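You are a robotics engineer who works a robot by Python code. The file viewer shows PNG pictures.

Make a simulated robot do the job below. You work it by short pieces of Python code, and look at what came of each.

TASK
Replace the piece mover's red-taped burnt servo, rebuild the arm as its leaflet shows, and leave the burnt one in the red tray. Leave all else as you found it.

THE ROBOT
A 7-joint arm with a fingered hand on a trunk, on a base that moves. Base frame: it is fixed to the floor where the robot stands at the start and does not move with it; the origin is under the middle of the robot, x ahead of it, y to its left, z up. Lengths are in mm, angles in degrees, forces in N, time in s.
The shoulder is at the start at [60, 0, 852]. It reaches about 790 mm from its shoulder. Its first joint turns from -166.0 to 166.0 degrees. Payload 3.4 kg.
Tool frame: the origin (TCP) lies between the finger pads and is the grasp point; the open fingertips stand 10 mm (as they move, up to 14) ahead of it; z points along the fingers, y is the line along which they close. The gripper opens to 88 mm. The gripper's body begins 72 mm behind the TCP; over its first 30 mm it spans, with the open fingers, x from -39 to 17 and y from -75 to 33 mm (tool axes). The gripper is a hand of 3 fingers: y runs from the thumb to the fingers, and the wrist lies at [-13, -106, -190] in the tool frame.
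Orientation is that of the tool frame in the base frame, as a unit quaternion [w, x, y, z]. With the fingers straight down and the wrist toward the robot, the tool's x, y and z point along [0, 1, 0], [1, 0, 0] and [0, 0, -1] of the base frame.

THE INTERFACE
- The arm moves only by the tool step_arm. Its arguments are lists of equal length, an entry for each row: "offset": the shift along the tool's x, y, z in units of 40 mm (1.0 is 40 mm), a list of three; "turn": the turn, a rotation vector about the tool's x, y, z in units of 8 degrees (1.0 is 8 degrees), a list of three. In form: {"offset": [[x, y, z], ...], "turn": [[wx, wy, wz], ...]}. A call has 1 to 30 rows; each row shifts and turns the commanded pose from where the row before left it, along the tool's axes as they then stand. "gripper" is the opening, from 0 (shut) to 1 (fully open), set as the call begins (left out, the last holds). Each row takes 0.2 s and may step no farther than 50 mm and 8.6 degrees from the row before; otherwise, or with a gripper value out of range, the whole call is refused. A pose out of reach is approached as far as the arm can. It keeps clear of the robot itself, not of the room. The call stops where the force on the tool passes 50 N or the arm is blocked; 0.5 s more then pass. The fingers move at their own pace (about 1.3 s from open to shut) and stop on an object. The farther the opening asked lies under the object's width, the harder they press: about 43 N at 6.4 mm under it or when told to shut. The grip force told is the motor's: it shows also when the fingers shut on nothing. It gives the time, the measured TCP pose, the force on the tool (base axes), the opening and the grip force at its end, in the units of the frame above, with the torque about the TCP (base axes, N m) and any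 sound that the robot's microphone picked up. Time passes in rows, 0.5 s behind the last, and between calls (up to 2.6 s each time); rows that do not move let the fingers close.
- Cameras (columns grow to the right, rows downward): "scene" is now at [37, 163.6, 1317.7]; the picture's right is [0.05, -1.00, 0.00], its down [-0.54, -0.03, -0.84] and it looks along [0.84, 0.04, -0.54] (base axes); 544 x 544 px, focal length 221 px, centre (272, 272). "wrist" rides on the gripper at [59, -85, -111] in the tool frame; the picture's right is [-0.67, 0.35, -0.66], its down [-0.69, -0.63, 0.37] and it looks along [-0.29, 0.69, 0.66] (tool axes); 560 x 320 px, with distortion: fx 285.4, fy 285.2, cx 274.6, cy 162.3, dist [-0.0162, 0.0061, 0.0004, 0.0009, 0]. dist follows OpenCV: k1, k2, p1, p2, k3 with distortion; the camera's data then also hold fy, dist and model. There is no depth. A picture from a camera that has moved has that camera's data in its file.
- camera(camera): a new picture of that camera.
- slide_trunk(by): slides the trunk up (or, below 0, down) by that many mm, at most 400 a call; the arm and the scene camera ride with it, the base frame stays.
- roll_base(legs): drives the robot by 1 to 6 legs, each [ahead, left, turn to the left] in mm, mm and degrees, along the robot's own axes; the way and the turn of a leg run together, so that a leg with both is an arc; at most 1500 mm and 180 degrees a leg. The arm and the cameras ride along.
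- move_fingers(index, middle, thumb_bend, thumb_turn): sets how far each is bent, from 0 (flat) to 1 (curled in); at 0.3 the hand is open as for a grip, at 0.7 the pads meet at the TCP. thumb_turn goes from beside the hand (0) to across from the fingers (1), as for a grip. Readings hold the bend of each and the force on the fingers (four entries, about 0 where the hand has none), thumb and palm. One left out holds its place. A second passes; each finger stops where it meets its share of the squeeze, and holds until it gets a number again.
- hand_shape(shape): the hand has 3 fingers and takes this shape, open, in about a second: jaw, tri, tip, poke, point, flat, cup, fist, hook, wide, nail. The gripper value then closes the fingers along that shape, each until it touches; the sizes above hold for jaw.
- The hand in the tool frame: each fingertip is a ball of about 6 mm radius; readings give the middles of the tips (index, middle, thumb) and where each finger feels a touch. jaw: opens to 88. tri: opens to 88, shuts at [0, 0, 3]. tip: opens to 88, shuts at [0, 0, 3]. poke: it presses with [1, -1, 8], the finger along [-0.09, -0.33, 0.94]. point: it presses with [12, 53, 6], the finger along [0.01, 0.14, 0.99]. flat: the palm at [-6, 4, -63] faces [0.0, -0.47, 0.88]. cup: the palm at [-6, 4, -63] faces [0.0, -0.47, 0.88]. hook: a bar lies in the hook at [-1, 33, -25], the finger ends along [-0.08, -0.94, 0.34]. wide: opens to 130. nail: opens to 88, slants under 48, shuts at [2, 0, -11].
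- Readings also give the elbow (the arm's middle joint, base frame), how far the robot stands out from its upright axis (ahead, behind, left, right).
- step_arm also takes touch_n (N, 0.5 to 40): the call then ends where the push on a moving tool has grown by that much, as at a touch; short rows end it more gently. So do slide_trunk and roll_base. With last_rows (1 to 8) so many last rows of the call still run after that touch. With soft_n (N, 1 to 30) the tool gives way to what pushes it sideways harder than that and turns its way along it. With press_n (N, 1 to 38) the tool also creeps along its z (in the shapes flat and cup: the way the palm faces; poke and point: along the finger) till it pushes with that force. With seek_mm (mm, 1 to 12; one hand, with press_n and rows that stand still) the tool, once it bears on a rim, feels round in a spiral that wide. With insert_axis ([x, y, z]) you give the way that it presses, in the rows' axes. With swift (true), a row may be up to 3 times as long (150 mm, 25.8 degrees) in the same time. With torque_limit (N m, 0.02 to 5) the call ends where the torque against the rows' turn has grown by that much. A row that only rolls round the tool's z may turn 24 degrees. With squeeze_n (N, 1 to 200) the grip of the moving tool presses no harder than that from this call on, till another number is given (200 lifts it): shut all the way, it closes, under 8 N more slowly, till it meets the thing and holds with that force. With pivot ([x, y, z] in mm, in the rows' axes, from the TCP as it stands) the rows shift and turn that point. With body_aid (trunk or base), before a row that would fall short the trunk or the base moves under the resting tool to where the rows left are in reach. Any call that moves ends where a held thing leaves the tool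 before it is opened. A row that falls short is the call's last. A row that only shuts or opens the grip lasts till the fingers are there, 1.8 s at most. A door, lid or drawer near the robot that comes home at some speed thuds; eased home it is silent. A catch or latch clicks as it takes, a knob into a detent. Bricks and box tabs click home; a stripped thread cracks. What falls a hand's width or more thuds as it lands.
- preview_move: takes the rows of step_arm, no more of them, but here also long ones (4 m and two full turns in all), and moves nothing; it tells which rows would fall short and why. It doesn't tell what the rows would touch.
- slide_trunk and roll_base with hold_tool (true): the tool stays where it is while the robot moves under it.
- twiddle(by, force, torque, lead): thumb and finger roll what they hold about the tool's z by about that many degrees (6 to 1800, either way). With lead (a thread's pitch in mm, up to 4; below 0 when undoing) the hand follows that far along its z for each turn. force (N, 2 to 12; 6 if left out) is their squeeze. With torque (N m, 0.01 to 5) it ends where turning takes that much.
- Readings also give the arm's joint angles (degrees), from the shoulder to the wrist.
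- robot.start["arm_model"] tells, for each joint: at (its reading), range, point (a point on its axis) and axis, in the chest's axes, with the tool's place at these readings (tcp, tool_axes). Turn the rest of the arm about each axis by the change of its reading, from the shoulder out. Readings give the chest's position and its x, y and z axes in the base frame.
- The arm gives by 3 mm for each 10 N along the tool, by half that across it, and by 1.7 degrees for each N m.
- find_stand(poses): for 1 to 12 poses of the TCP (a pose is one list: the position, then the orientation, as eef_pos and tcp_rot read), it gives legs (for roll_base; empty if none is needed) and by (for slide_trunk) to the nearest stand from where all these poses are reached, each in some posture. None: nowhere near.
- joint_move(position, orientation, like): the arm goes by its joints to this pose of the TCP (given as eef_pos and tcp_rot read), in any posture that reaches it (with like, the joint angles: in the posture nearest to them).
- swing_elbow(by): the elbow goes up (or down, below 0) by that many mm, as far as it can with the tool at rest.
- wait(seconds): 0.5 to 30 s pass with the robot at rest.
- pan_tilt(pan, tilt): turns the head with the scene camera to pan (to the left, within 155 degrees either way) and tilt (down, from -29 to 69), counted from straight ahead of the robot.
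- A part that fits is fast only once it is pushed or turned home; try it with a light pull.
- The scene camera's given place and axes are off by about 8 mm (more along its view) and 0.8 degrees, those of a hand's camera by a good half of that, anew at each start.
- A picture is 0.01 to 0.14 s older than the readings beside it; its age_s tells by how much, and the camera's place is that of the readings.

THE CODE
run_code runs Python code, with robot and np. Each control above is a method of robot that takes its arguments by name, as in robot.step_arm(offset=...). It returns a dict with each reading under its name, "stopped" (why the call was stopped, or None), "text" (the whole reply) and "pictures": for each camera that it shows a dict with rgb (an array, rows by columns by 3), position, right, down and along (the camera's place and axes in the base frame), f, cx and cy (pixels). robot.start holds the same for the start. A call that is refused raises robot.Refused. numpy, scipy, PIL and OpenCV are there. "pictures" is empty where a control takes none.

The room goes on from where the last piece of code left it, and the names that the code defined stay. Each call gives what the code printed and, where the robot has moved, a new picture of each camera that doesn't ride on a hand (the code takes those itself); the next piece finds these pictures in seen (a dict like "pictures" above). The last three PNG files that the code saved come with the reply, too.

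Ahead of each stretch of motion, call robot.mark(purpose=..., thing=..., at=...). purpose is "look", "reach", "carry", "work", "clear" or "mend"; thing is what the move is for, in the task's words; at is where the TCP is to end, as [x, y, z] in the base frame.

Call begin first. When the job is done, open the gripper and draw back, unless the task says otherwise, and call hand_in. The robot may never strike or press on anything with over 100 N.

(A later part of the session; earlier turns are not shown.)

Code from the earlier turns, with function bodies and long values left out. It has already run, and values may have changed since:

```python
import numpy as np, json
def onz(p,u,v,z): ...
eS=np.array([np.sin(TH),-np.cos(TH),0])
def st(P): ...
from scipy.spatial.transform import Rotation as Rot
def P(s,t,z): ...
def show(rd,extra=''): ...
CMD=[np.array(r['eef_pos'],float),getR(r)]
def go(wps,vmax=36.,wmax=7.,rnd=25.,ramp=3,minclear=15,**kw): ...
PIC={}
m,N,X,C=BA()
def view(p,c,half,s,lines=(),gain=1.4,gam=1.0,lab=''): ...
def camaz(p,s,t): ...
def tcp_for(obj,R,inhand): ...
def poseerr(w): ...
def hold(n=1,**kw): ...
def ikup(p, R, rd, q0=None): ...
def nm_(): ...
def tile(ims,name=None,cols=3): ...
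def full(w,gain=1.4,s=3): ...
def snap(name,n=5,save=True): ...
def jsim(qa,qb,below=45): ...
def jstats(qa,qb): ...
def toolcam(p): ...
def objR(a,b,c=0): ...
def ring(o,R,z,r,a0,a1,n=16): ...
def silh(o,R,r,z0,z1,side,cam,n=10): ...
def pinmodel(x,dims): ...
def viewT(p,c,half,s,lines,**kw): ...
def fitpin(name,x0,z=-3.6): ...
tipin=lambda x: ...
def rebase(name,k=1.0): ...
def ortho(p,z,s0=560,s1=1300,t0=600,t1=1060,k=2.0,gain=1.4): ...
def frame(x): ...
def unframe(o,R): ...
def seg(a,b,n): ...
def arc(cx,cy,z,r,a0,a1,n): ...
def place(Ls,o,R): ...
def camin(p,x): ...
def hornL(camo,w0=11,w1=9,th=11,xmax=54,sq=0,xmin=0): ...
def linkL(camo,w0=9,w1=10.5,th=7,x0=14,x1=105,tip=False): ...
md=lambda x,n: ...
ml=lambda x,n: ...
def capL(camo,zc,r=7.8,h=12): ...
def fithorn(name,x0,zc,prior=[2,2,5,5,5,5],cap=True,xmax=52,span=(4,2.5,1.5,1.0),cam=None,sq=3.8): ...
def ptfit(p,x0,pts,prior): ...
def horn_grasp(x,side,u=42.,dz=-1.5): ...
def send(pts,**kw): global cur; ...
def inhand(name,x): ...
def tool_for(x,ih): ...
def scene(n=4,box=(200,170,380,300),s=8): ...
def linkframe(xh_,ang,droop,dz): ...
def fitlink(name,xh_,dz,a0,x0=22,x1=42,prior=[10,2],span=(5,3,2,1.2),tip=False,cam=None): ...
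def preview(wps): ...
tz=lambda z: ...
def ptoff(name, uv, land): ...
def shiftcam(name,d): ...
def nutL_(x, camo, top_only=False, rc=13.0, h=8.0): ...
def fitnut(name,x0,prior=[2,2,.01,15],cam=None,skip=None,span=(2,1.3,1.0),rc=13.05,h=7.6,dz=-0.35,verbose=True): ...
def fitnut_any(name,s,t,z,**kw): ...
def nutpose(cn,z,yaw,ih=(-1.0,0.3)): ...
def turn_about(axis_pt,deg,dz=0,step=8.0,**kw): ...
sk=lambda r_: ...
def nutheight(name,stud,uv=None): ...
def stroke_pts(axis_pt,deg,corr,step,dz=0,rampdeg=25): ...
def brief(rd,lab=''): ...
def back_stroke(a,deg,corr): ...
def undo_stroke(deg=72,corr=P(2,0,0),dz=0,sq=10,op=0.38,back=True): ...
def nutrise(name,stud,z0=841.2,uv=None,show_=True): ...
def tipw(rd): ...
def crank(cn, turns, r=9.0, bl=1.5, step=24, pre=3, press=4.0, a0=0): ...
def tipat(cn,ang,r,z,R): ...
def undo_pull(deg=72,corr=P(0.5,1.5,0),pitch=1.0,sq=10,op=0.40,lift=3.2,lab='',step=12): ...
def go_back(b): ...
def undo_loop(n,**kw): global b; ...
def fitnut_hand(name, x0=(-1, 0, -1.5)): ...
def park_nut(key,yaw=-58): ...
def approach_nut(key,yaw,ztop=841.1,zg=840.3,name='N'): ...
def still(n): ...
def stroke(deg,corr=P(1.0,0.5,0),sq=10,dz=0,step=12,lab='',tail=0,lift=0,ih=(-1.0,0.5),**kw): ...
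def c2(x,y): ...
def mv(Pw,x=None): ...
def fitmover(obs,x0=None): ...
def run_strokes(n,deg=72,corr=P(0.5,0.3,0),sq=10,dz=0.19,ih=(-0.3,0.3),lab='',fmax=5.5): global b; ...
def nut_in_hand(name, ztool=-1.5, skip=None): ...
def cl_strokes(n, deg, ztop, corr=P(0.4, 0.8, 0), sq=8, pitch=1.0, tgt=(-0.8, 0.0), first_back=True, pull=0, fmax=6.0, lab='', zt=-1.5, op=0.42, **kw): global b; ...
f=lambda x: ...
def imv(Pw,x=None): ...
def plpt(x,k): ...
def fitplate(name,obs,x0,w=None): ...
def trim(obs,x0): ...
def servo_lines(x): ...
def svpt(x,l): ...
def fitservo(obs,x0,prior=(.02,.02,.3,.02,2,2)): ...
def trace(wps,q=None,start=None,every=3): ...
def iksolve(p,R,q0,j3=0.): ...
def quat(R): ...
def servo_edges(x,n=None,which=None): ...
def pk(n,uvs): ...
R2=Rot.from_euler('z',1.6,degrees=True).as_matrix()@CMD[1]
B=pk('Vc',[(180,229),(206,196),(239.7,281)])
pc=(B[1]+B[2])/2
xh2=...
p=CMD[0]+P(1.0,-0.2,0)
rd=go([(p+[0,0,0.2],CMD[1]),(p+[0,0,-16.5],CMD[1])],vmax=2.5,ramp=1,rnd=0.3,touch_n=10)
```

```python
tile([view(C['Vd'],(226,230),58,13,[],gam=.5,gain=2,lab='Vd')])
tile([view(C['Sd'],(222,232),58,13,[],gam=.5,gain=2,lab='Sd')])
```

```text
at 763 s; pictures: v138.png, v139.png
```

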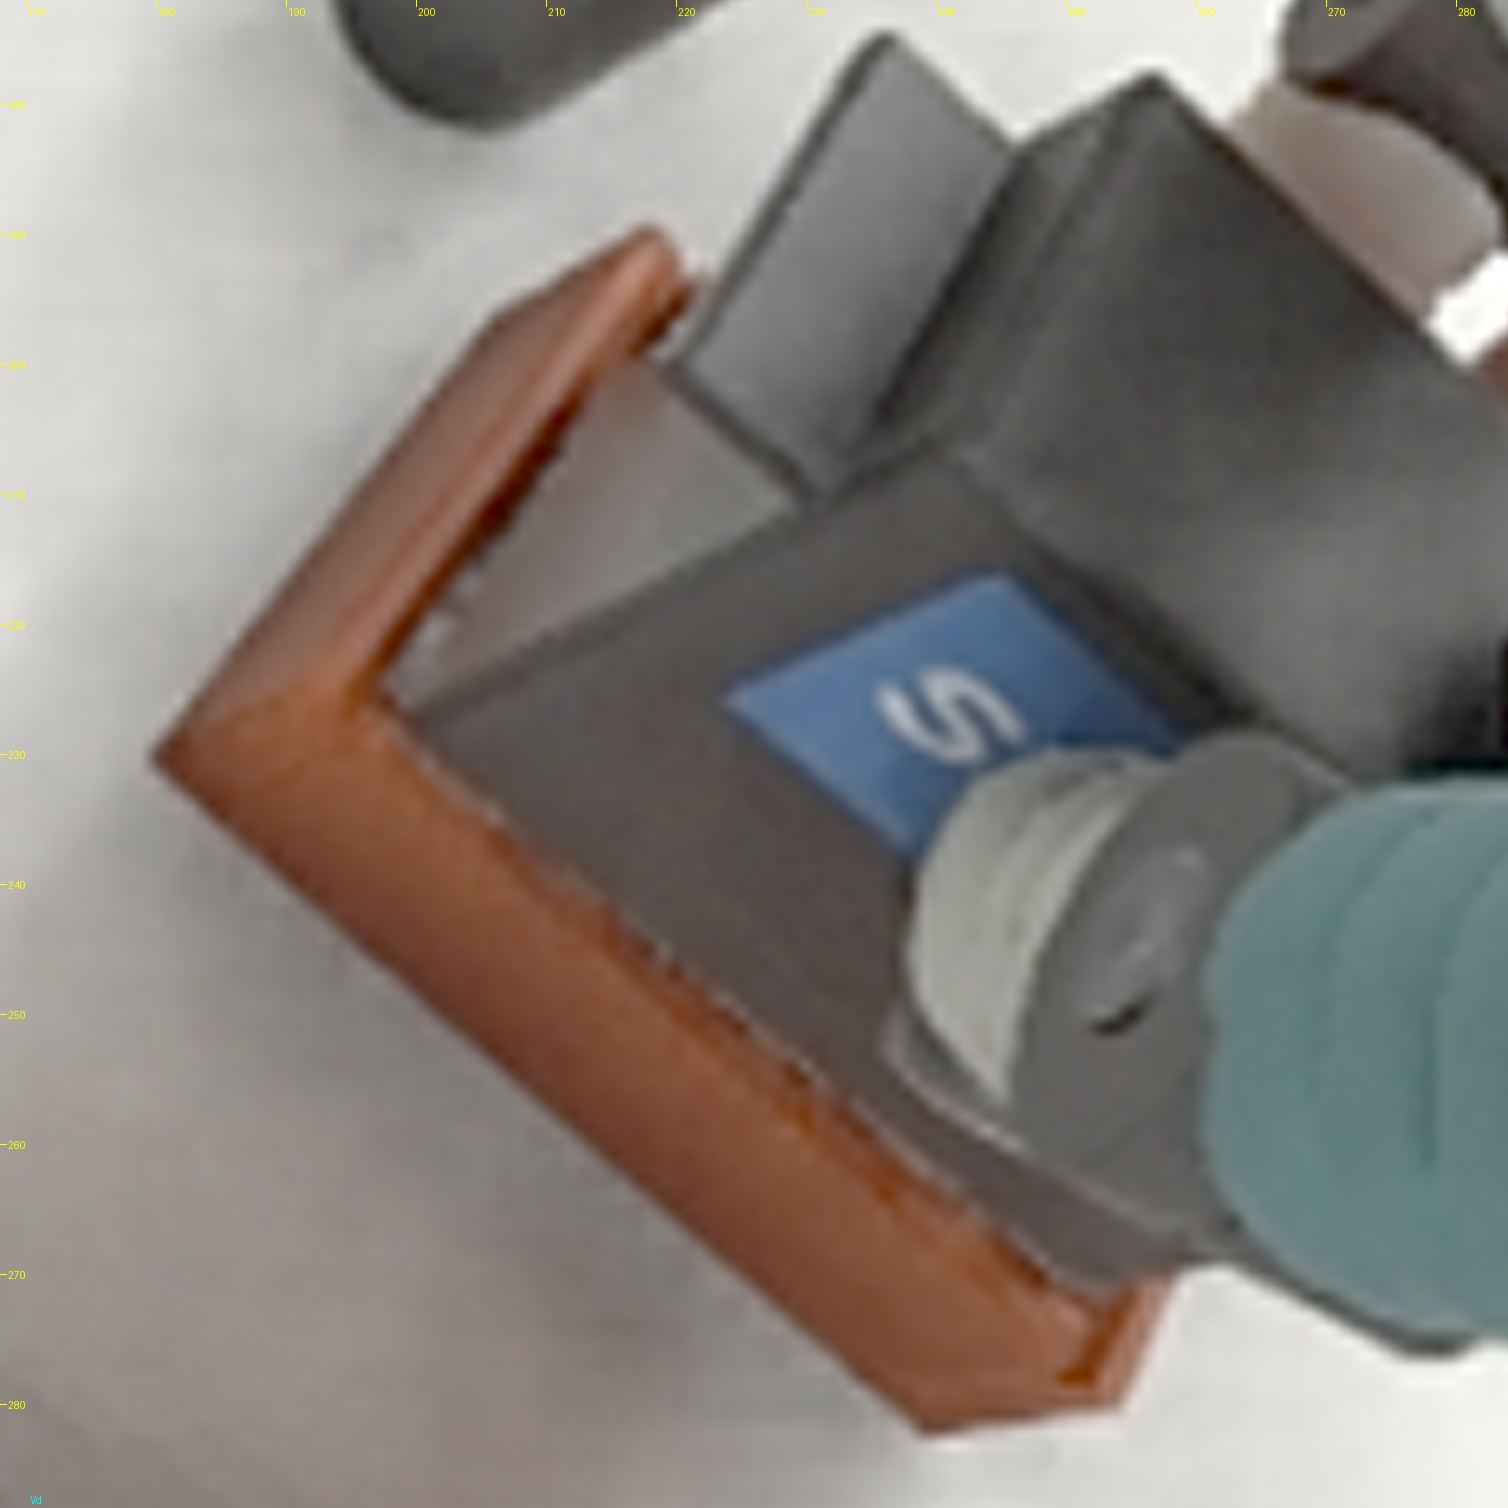

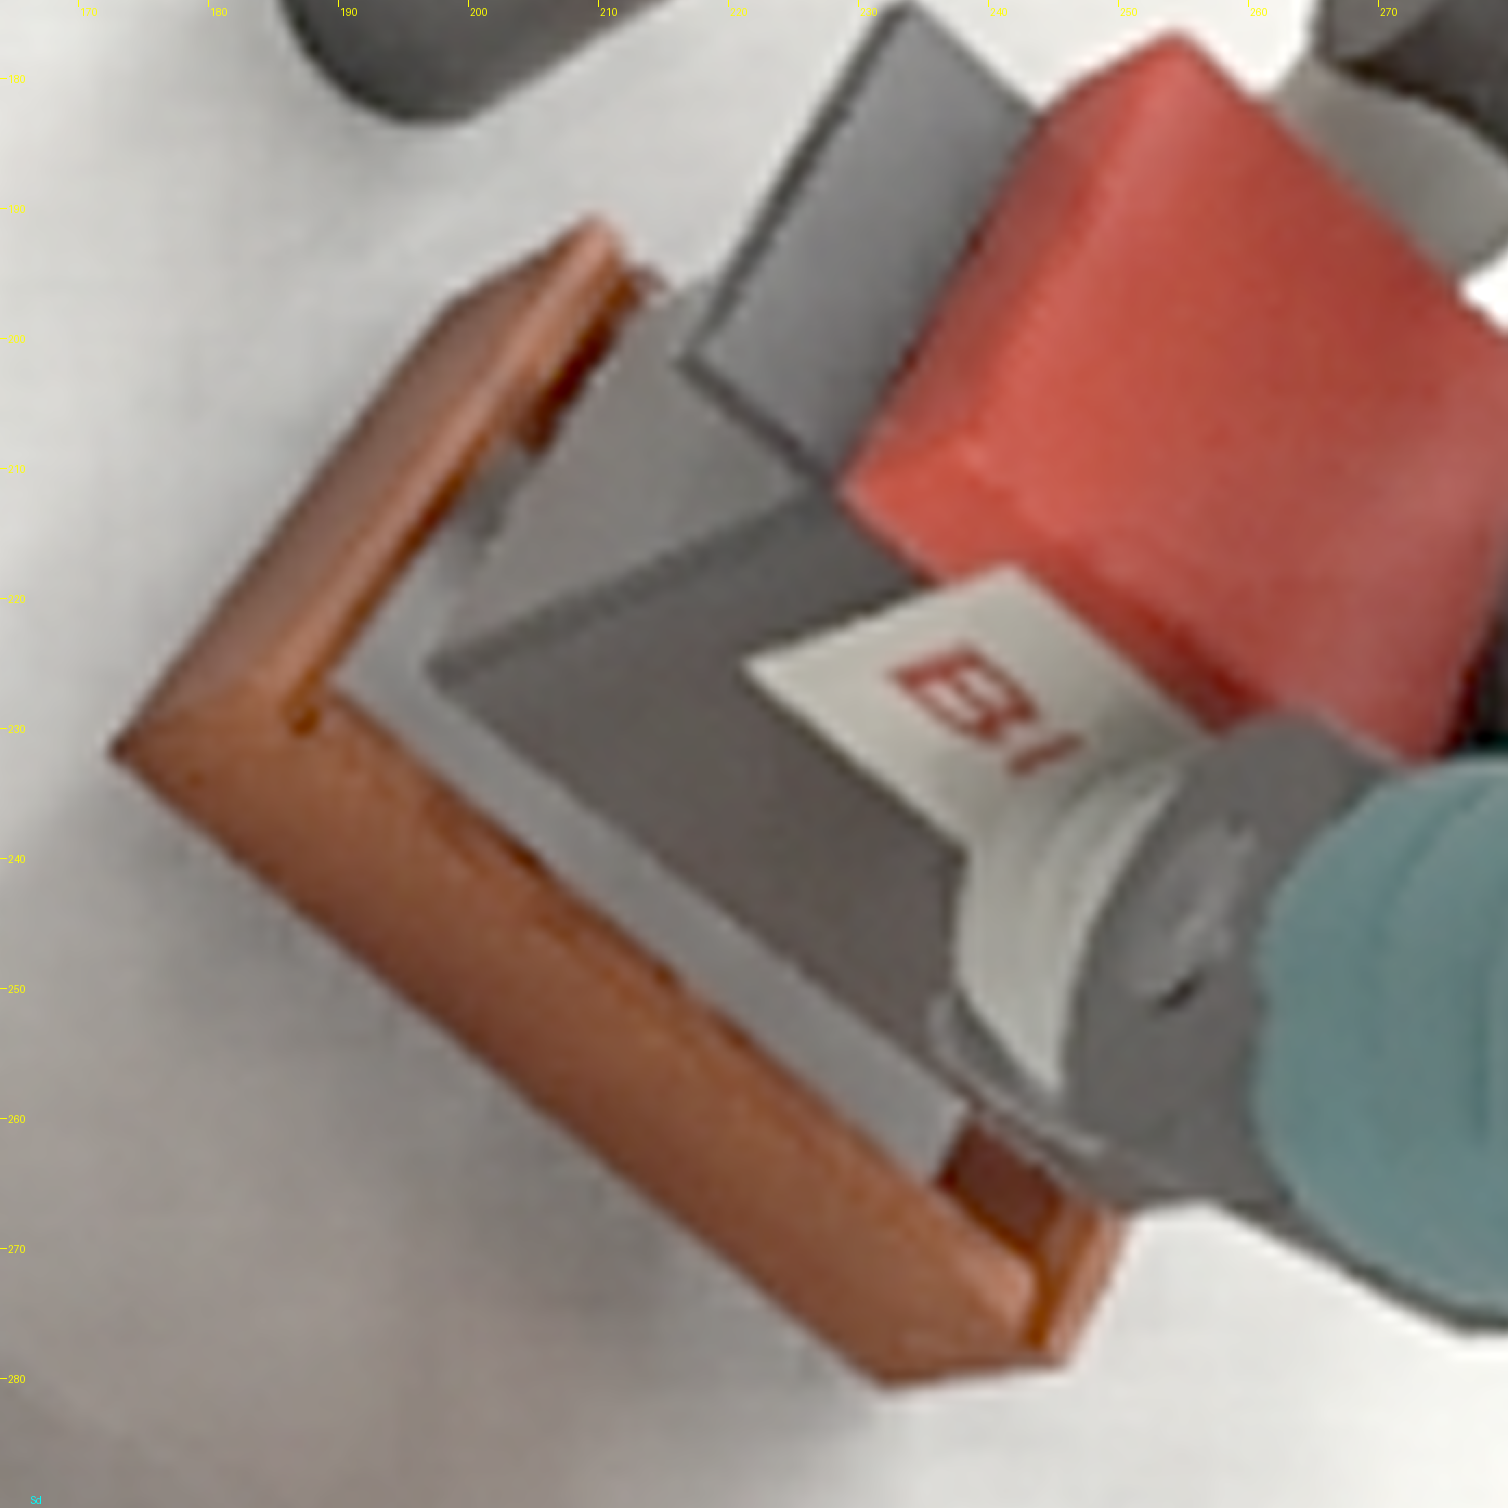

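```python
def pocketframe(n,bl,br,fl):
    B=pk(n,[bl,br,fl]); pc=(B[1]+B[2])/2; ey=(B[0]-B[2]); ey/=np.linalg.norm(ey); ex=np.cross(ey,[0,0,1]); 
    return lambda Q:np.round([(Q-pc)@ex,(Q-pc)@ey,Q[2]],2),B
f,B=pocketframe('Va',(165.3,237.5),(190,205),(223,284)); print('outer',[f(x) for x in B])
print('inner right',[f(onz(C['Va'],*uv,789.6)) for uv in((195.3,213.3),(201,218.7))],'inner front',[f(onz(C['Va'],*uv,789.6)) for uv in((226.3,269),(233,256.5))])
for z in(799,800,801,802): print(z,'inner top corner BR',f(onz(C['Va'],200.6,206,z)),'FL',f(onz(C['Va'],233.3,274.5,z)),'BL',f(onz(C['Va'],180.5,232.8,z)),'outer top BR',f(onz(C['Va'],201,197.7,z)),'FL',f(onz(C['Va'],235.3,281.8,z)))
f,B=pocketframe('Vd',(179.4,230.3),(205.8,196.5),(239.3,282.3)); print('outer',[f(x) for x in B])
for z in(800,801,802,803): print(z,'foot BL',f(onz(C['Vd'],200,227.5,z)),'FL',f(onz(C['Vd'],252.7,272,z)))
print('Ua foot',[np.linalg.norm(onz(C['Ua'],152.8,239.6,z)-onz(C['Ua'],197.3,275,z)) for z in(780.5,782)])
```

```text
outer [array([-12.94,  23.4 , 789.6 ]), array([ 12.94,  23.54, 789.6 ]), array([-12.94, -23.54, 789.6 ])]
inner right [array([ 11.01,  17.51, 789.6 ]), array([ 10.78,  12.34, 789.6 ])] inner front [array([ -4.18, -20.67, 789.6 ]), array([  5.32, -20.69, 789.6 ])]
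799 inner top corner BR [ 11.98  19.84 799.  ] FL [ -8.28 -22.14 799.  ] BL [ -9.24  20.08 799.  ] outer top BR [ 16.53  22.8  799.  ] FL [-11.   -25.63 799.  ]
800 inner top corner BR [ 11.4   20.09 800.  ] FL [ -8.73 -21.63 800.  ] BL [ -9.69  20.32 800.  ] outer top BR [ 15.92  23.03 800.  ] FL [-11.43 -25.09 800.  ]
801 inner top corner BR [ 10.82  20.34 801.  ] FL [ -9.18 -21.11 801.  ] BL [-10.14  20.57 801.  ] outer top BR [ 15.31  23.25 801.  ] FL [-11.87 -24.56 801.  ]
802 inner top corner BR [ 10.24  20.58 802.  ] FL [ -9.63 -20.6  802.  ] BL [-10.58  20.81 802.  ] outer top BR [ 14.7   23.48 802.  ] FL [-12.3  -24.02 802.  ]
outer [array([-13.12,  23.31, 789.6 ]), array([ 13.12,  23.27, 789.6 ]), array([-13.12, -23.27, 789.6 ])]
800 foot BL [ -9.45  17.91 800.  ] FL [ -8.27 -22.29 800.  ]
801 foot BL [ -9.97  18.19 801.  ] FL [ -8.8  -21.71 801.  ]
802 foot BL [-10.48  18.47 802.  ] FL [ -9.32 -21.13 802.  ]
803 foot BL [-11.    18.75 803.  ] FL [ -9.84 -20.56 803.  ]
Ua foot [np.float64(39.172152407287975), np.float64(38.86502863307672)]
at 763 s; pictures: none, as the robot has not moved
```

```python
R2=Rot.from_euler('z',-1.4,degrees=True).as_matrix()@CMD[1]; p=CMD[0]+P(-0.1,1.0,2.2)
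rd=send([(CMD[0]+[0,0,2.2],CMD[1].copy()),(p,R2)]); brief(rd)
snap('Ve',save=False); print(poseerr(PIC['Ve']),st(C['Ve']['tp']))
tile([view(C['Ve'],(226,230),58,13,[],gam=.5,gain=2,lab='Ve')])
```

```text
t=763.9 None [917.1 851.9 832.9] yaw -90 F [-0.1  0.  -0.4] Tz 0.0 w 14.7 tips [[6.0, 12.0, 3.0], [-11.0, 12.0, 2.0], [0.0, -15.0, 1.0]] q [-16.0, 62.0, -5.0, 70.0, -36.0, 63.0, 125.0]
(array([ 0.2, -0.1, -1.1]), array([ 0.02, -0.13,  0.31])) [916.7 851.  833.3]
at 764 s; pictures: scene, v140.png
```

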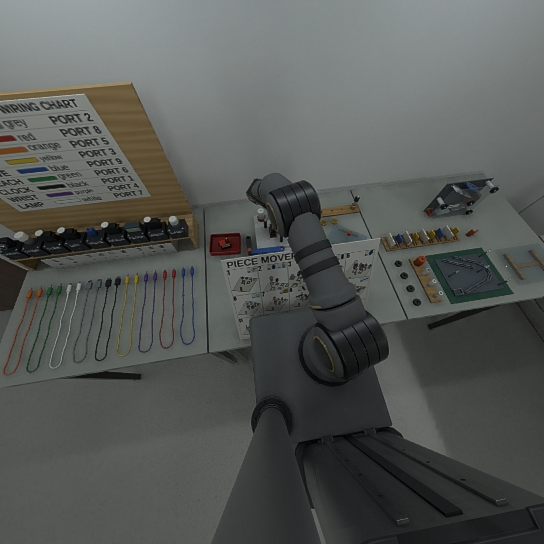

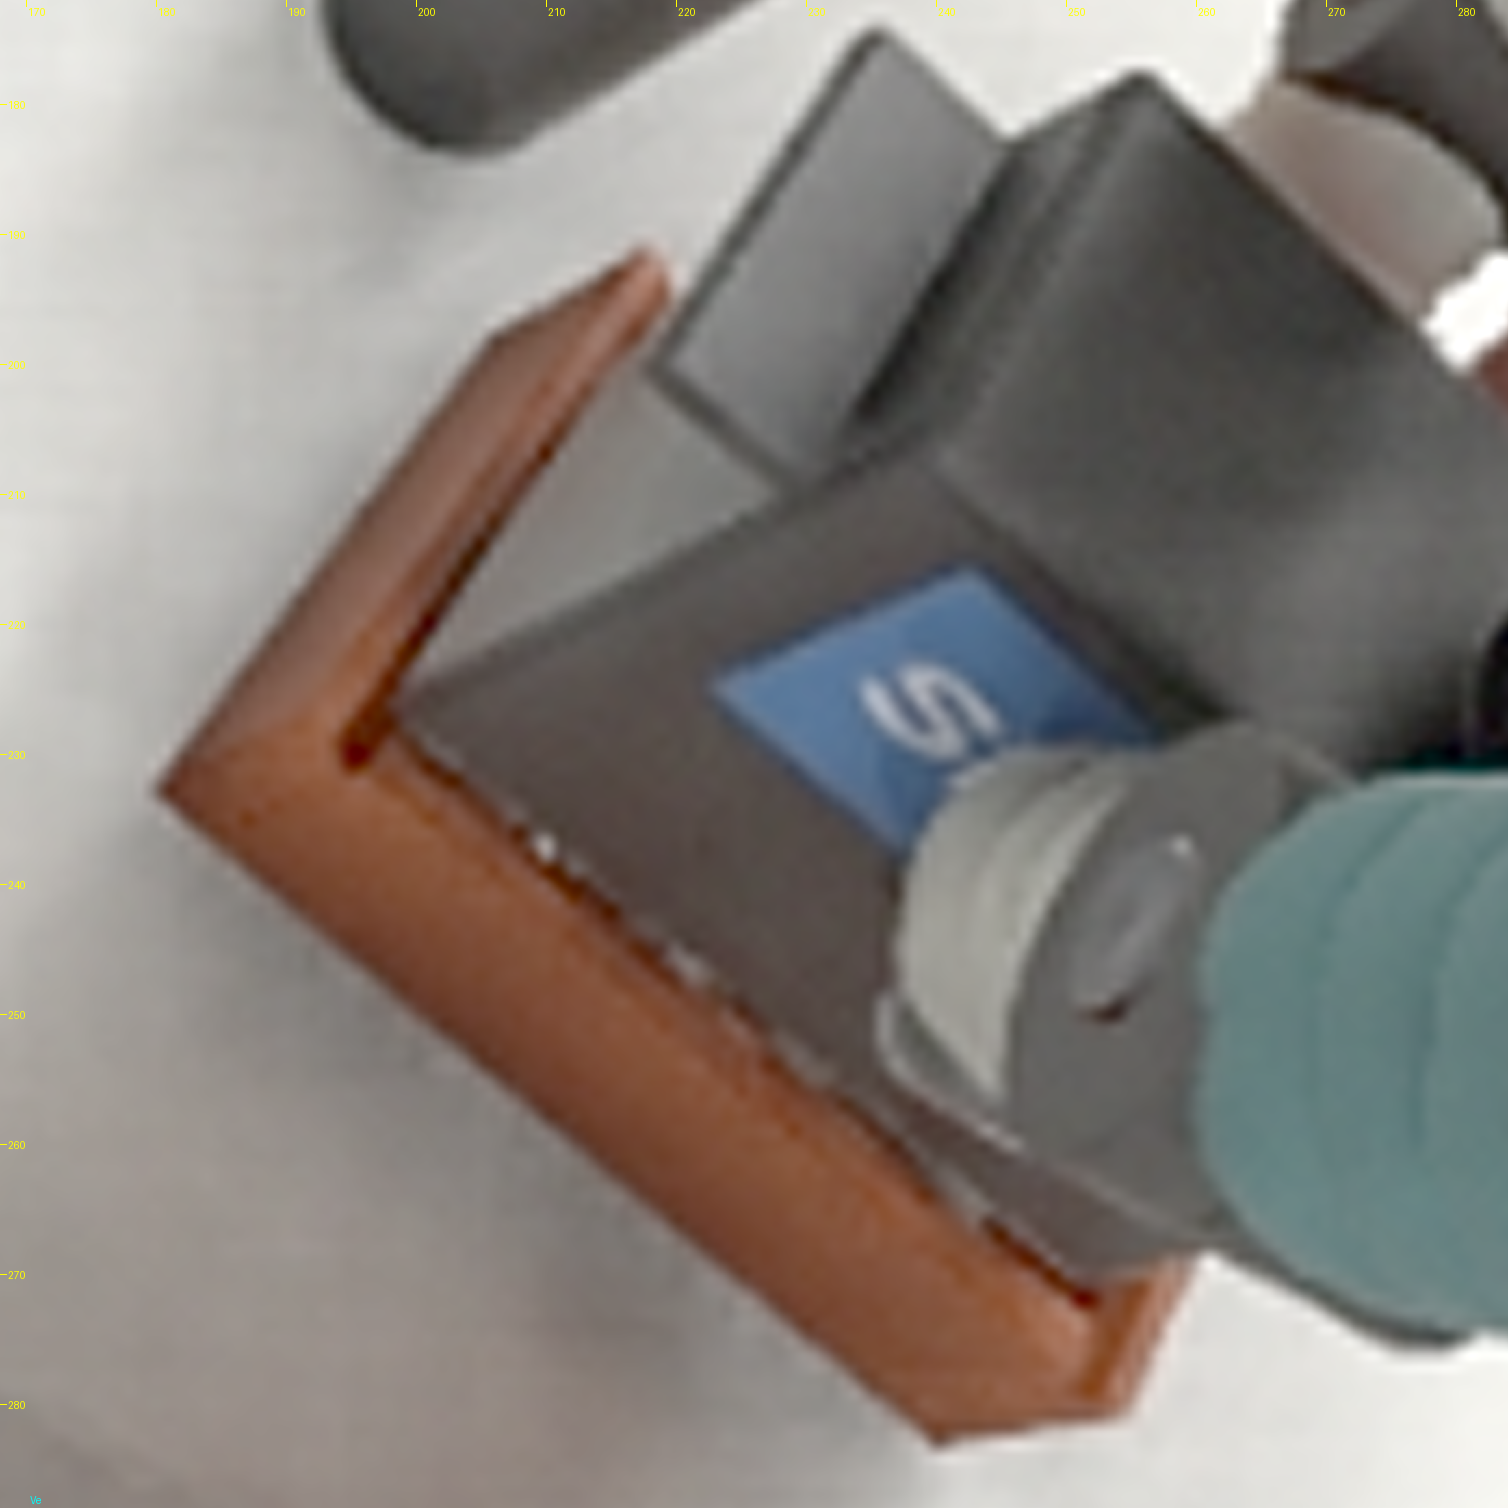

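```python
f,B=pocketframe('Ve',(179.7,233),(205.8,198),(240.3,283.2)); print('outer',[f(x) for x in B])
for z in(802,802.7,803.5): print(z,'foot BL',f(onz(C['Ve'],198,226.7,z)),'FL',f(onz(C['Ve'],251.8,270.8,z)))
```

```text
outer [array([-13.35,  23.44, 789.6 ]), array([ 13.35,  23.3 , 789.6 ]), array([-13.35, -23.3 , 789.6 ])]
802 foot BL [-10.12  20.61 802.  ] FL [ -9.22 -19.59 802.  ]
802.7 foot BL [-10.47  20.81 802.7 ] FL [ -9.58 -19.19 802.7 ]
803.5 foot BL [-10.88  21.03 803.5 ] FL [ -9.99 -18.72 803.5 ]
at 764 s; pictures: none, as the robot has not moved
```

```python
R2=Rot.from_euler('z',-1.1,degrees=True).as_matrix()@CMD[1]; p=CMD[0]+P(0.2,-0.7,0)
rd=send([(p,R2)]+[(p+[0,0,-z],R2) for z in(1.5,3,5,7.5,10,12.5,15,17,19)],touch_n=10); show(rd)
snap('Vf',save=False); print(poseerr(PIC['Vf']))
tile([view(C[k],(222,222),52,8,[],gam=.5,gain=2,lab=k) for k in('Vf','Sc')])
```

```text
t=765.6 stop= stopped in row 6: the force on the tool changed by as much as was asked; the commanded pose now lies on the row's line, as far along as the tool got tcp [916.6 851.  832.1] yaw -91.5 zax [ 0.006 -0.001] F [ 1.8 -0.1  0.7] Tq [ 0.05 -0.01 -0.05] w 14.6 grip 14.7 ff [10.2, 4.9, 0.1, 0.1, 14.3, 0.1]
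   q [-16.2, 62.7, -4.8, 69.0, -35.7, 63.9, 125.1] elbow [ 855.8  590.1 1202.2] clear {'up': 124, 'el': 95, 'fore': 104, 'hand': 191} trunk 5.0 {'touch': [[5.7, 8.3, 3.1], [-11.3, 7.6, 3.4], [-0.3, -11.8, 1.8]]}
(array([ 0.1,  0.7, -0.9]), array([-0.18, -0.23,  0.05]))
at 766 s; pictures: scene, v141.png
```

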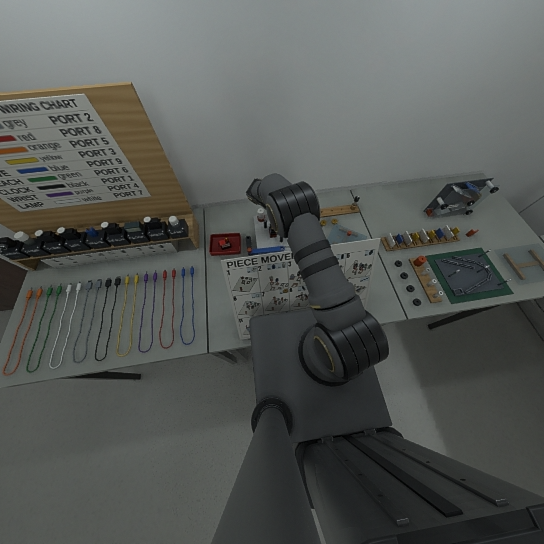

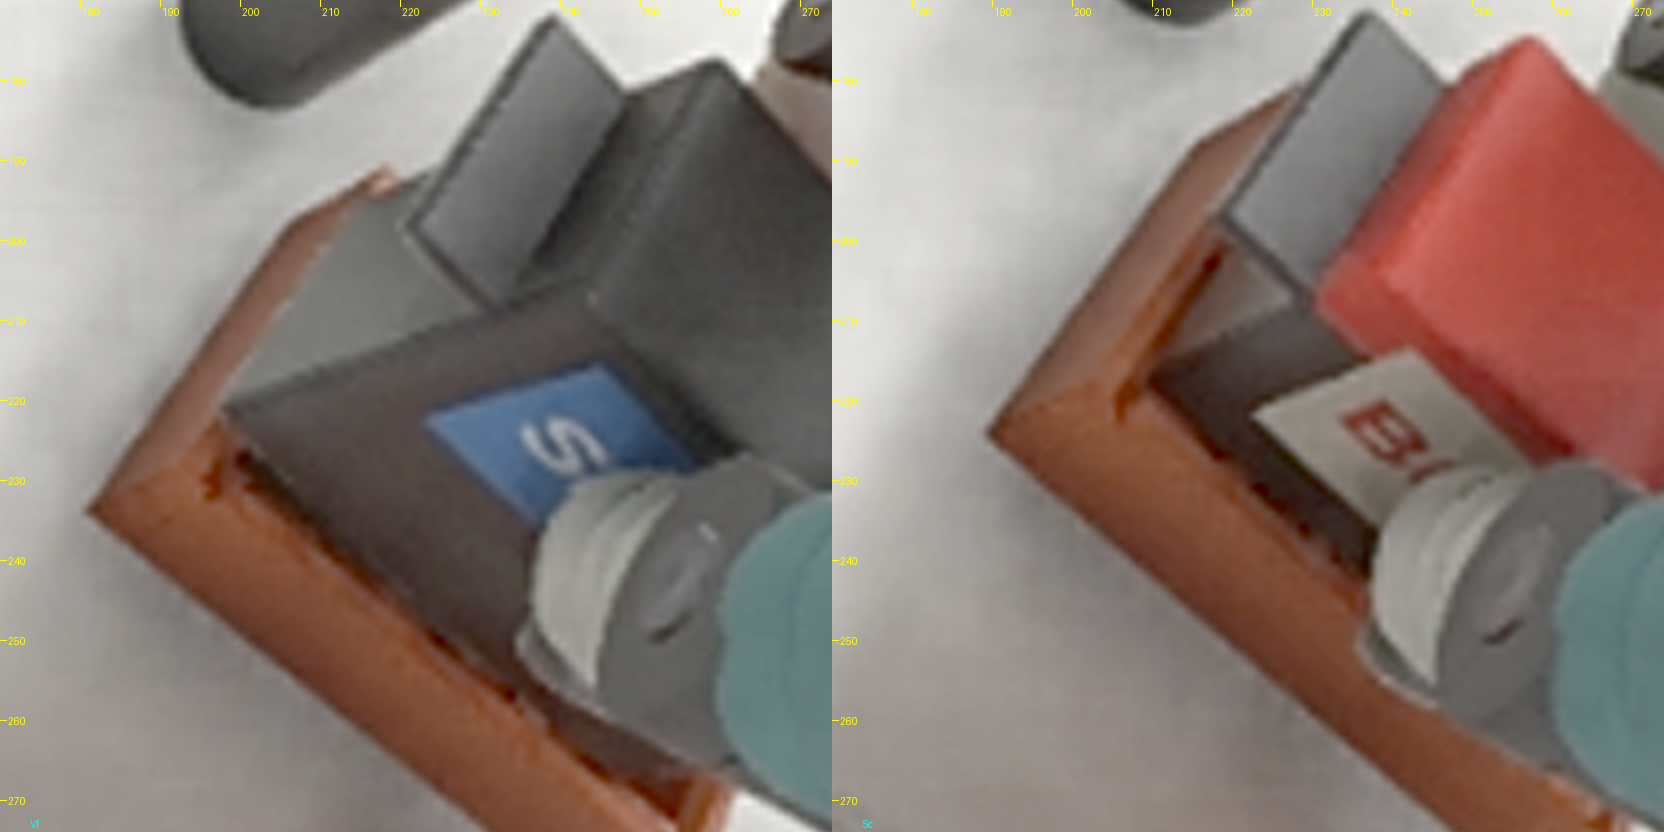

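```python
tile([view(C['Vf'],(228,228),58,13,[],gam=.5,gain=2,lab='Vf')])
```

```text
at 766 s; pictures: v142.png
```

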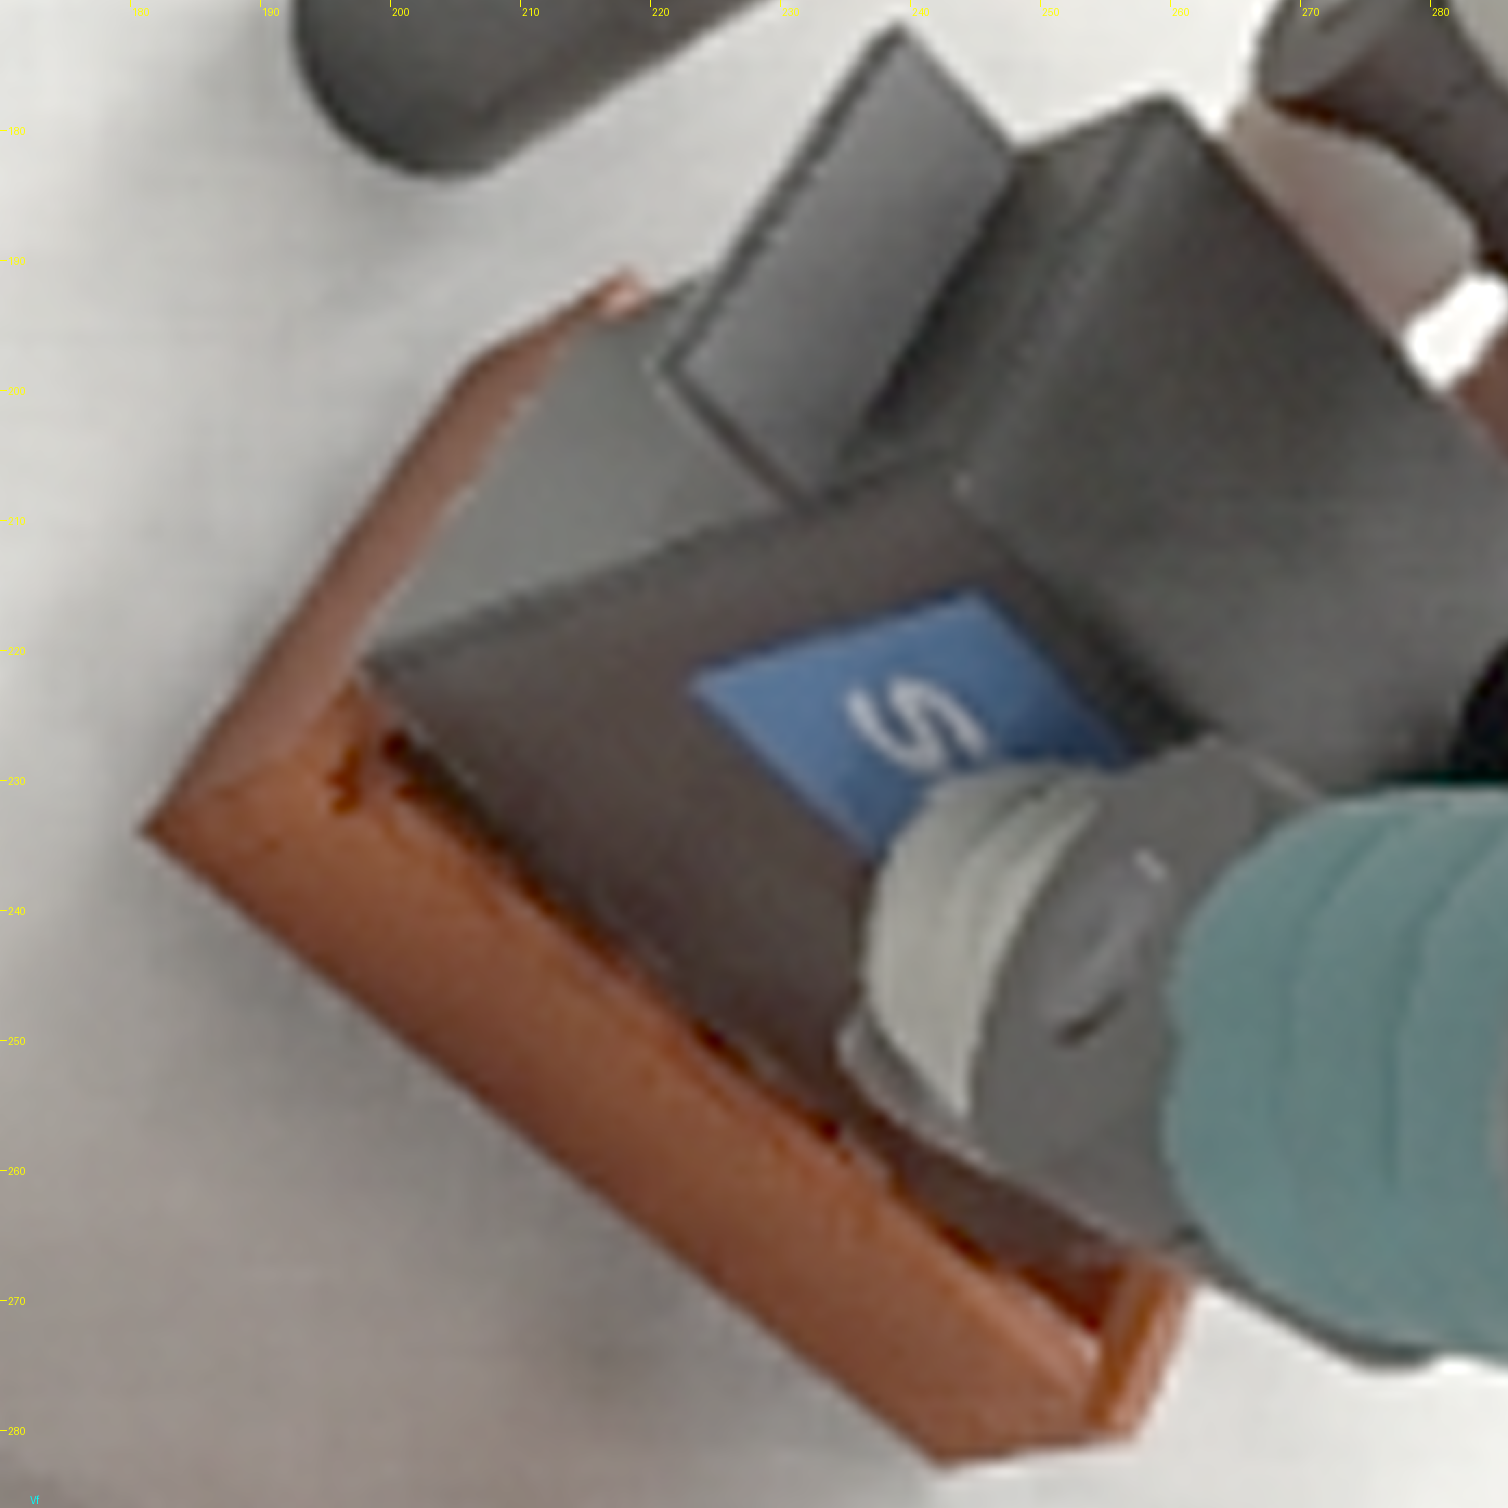

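```python
f,B=pocketframe('Vf',(180.3,234),(206,198),(242.5,283.2)); print('outer',[f(x) for x in B], st((B[1]+B[2])/2))
pts=lambda n,uvs:[(n,l,uv) for l,uv in zip([(-20,-10,-36),(20,-10,-36),(-20,10,0),(-27,8.8,-8),(-27,-8.8,-8),(-20,-10,0),(-20,10,-36)],uvs) if uv is not None]
xf=fitservo(pts('Vf',[(197.3,221),(248.5,267.5),(259.5,177),(239,171.7),(220.8,198.5),(243,206.3),(214.3,194.8)]),np.r_[916,848,837.5,-90.6,0,0],prior=(.02,.02,1,.02,.02,.02))
print([f(svpt(xf,l)) for l in((-20,-10,-36),(-20,10,-36),(20,-10,-36),(20,10,-36),(0,0,0))])
f2,B2=pocketframe('Ve',(179.7,233),(205.8,198),(240.3,283.2))
xe=fitservo(pts('Ve',[(198,226.7),(251.8,270.8),(255.7,177),(235.5,173.8),(218,200.5),(239,206.5),None]),np.r_[916,848,838.7,-90.6,0,0],prior=(.02,.02,1,.02,.02,.02))
print([f2(svpt(xe,l)) for l in((-20,-10,-36),(-20,10,-36),(20,-10,-36),(20,10,-36),(0,0,0))])
print(st(C['Vf']['tp']),st(C['Ve']['tp']))
```

```text
outer [array([-13.34,  23.54, 789.6 ]), array([ 13.34,  23.27, 789.6 ]), array([-13.34, -23.27, 789.6 ])] [915.  847.9 789.6]
servo [916.2 848.6 837.2 -90.9  -0.3   4.5] res [-0.4  1.1 -0.6  0.1  0.2 -1.3 -0.7  0.4  0.8 -0.2 -0.4  0.5  1.2 -0.7]
[array([ -9.07,  23.43, 802.93]), array([ 10.93,  23.49, 802.81]), array([ -8.98, -16.44, 799.78]), array([ 11.02, -16.39, 799.66]), array([  1.2 ,   0.69, 837.18])]
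servo [916.2 848.9 838.7 -90.   -1.3  -0.3] res [-0.1 -0.1  0.1  0.1  0.3 -0.5 -0.4  0.5  0.4 -0.5 -0.2  0.4]
[array([-10.49,  20.91, 802.81]), array([  9.5 ,  21.28, 802.35]), array([ -9.74, -19.08, 803.  ]), array([ 10.25, -18.71, 802.54]), array([  0.7 ,   1.29, 838.66])]
[916.9 851.1 831.2] [916.7 851.  833.3]
at 766 s; pictures: none, as the robot has not moved
```

```python
p=CMD[0].copy()
rd=send([(p+P(-0.05*k,-k,0.3),CMD[1].copy()) for k in(1,2,3,3.9)],touch_n=4); brief(rd)
snap('Vg',save=False); print(poseerr(PIC['Vg']),st(C['Vg']['tp']))
tile([view(C['Vg'],(228,228),58,13,[],gam=.5,gain=2,lab='Vg')])
```

```text
t=766.9 None [917.  848.2 830.1] yaw -92 F [-0.3  0.7 -0.1] Tz 0.02 w 14.5 tips [[6.0, 12.0, 3.0], [-11.0, 12.0, 2.0], [1.0, -16.0, 1.0]] q [-16.0, 62.0, -5.0, 71.0, -36.0, 63.0, 126.0]
(array([ 0.5,  1.3, -2.2]), array([-0.16, -0.16,  0.06])) [917.  847.8 830.2]
at 767 s; pictures: scene, v143.png
```

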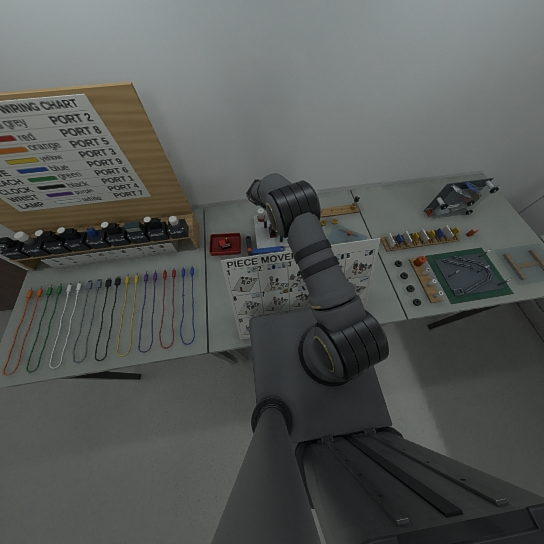

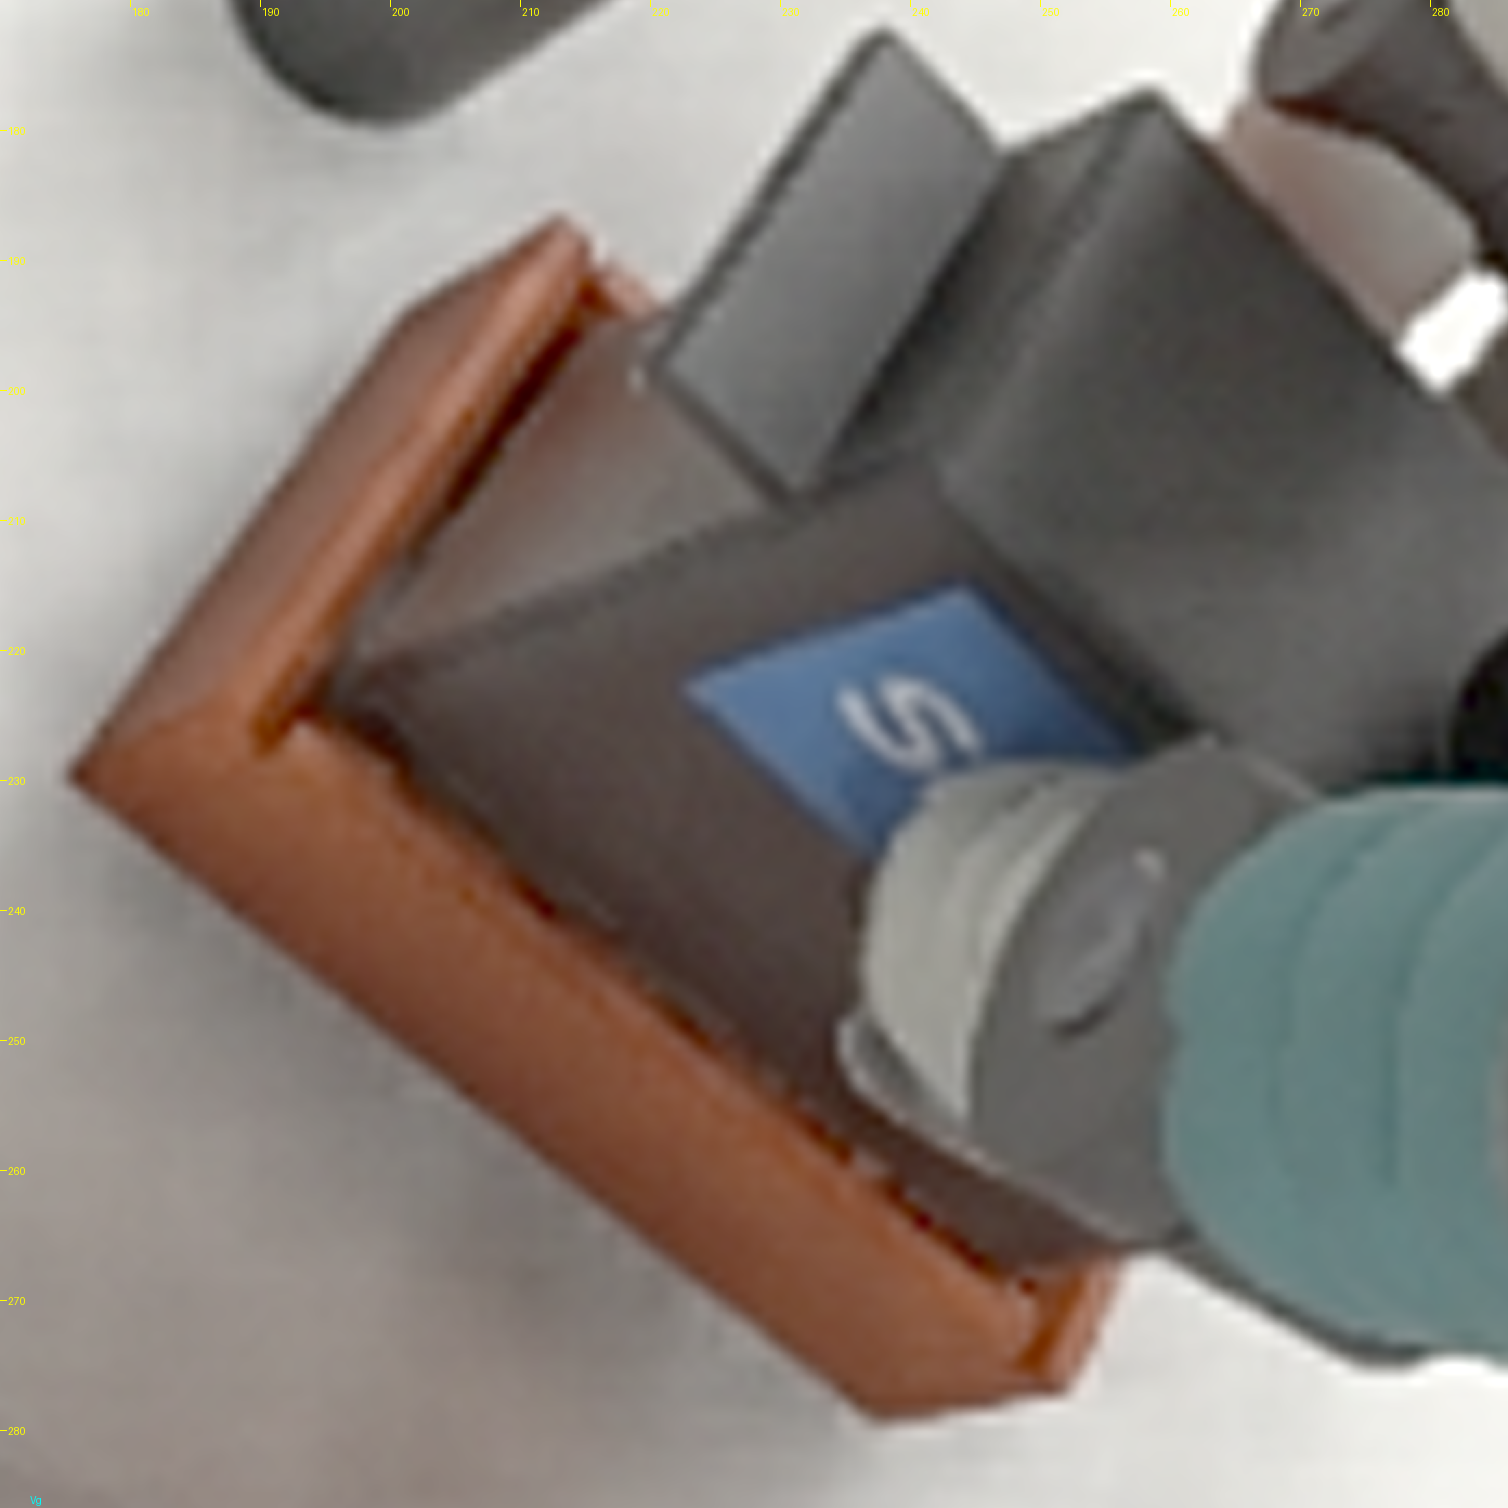

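```python
p0,R0=CMD[0].copy(),CMD[1].copy(); foot=p0+P(-0.5,0,-30); pts=[]
for a,z in((1,1.5),(2.2,3),(3.3,5),(4,7),(4,9.5),(4,12),(4,14.5),(4,17)):
    Rr=Rot.from_rotvec(-np.radians(a)*eS).as_matrix(); pts.append((foot+Rr@(p0-foot)+P(-0.2,0.3,-z),Rr@R0))
rd=send(pts,touch_n=9); show(rd)
snap('Vh',save=False); print(poseerr(PIC['Vh']))
tile([view(C[k],(222,222),52,8,[],gam=.5,gain=2,lab=k) for k in('Vh','Sc')])
```

```text
t=768.9 stop= None tcp [917.3 849.9 819.6] yaw -91.5 zax [-0.001 -0.067] F [ 0.6 -1.4  6.9] Tq [ 0.01 -0.    0.  ] w 14.6 grip 14.8 ff [10.2, 5.4, 0.0, 0.1, 14.7, 0.0]
   q [-15.0, 67.2, -3.7, 63.0, -34.2, 67.6, 121.1] elbow [ 863.2  598.3 1179.9] clear {'up': 109, 'el': 76, 'fore': 96, 'hand': 203} trunk 5.0 {'touch': [[5.8, 8.0, 3.5], [-10.3, 8.1, 2.8], [0.8, -12.1, 0.8]]}
(array([1. , 0.9, 3.4]), array([ 0.26, -0.09,  0.09]))
at 769 s; pictures: scene, v144.png
```

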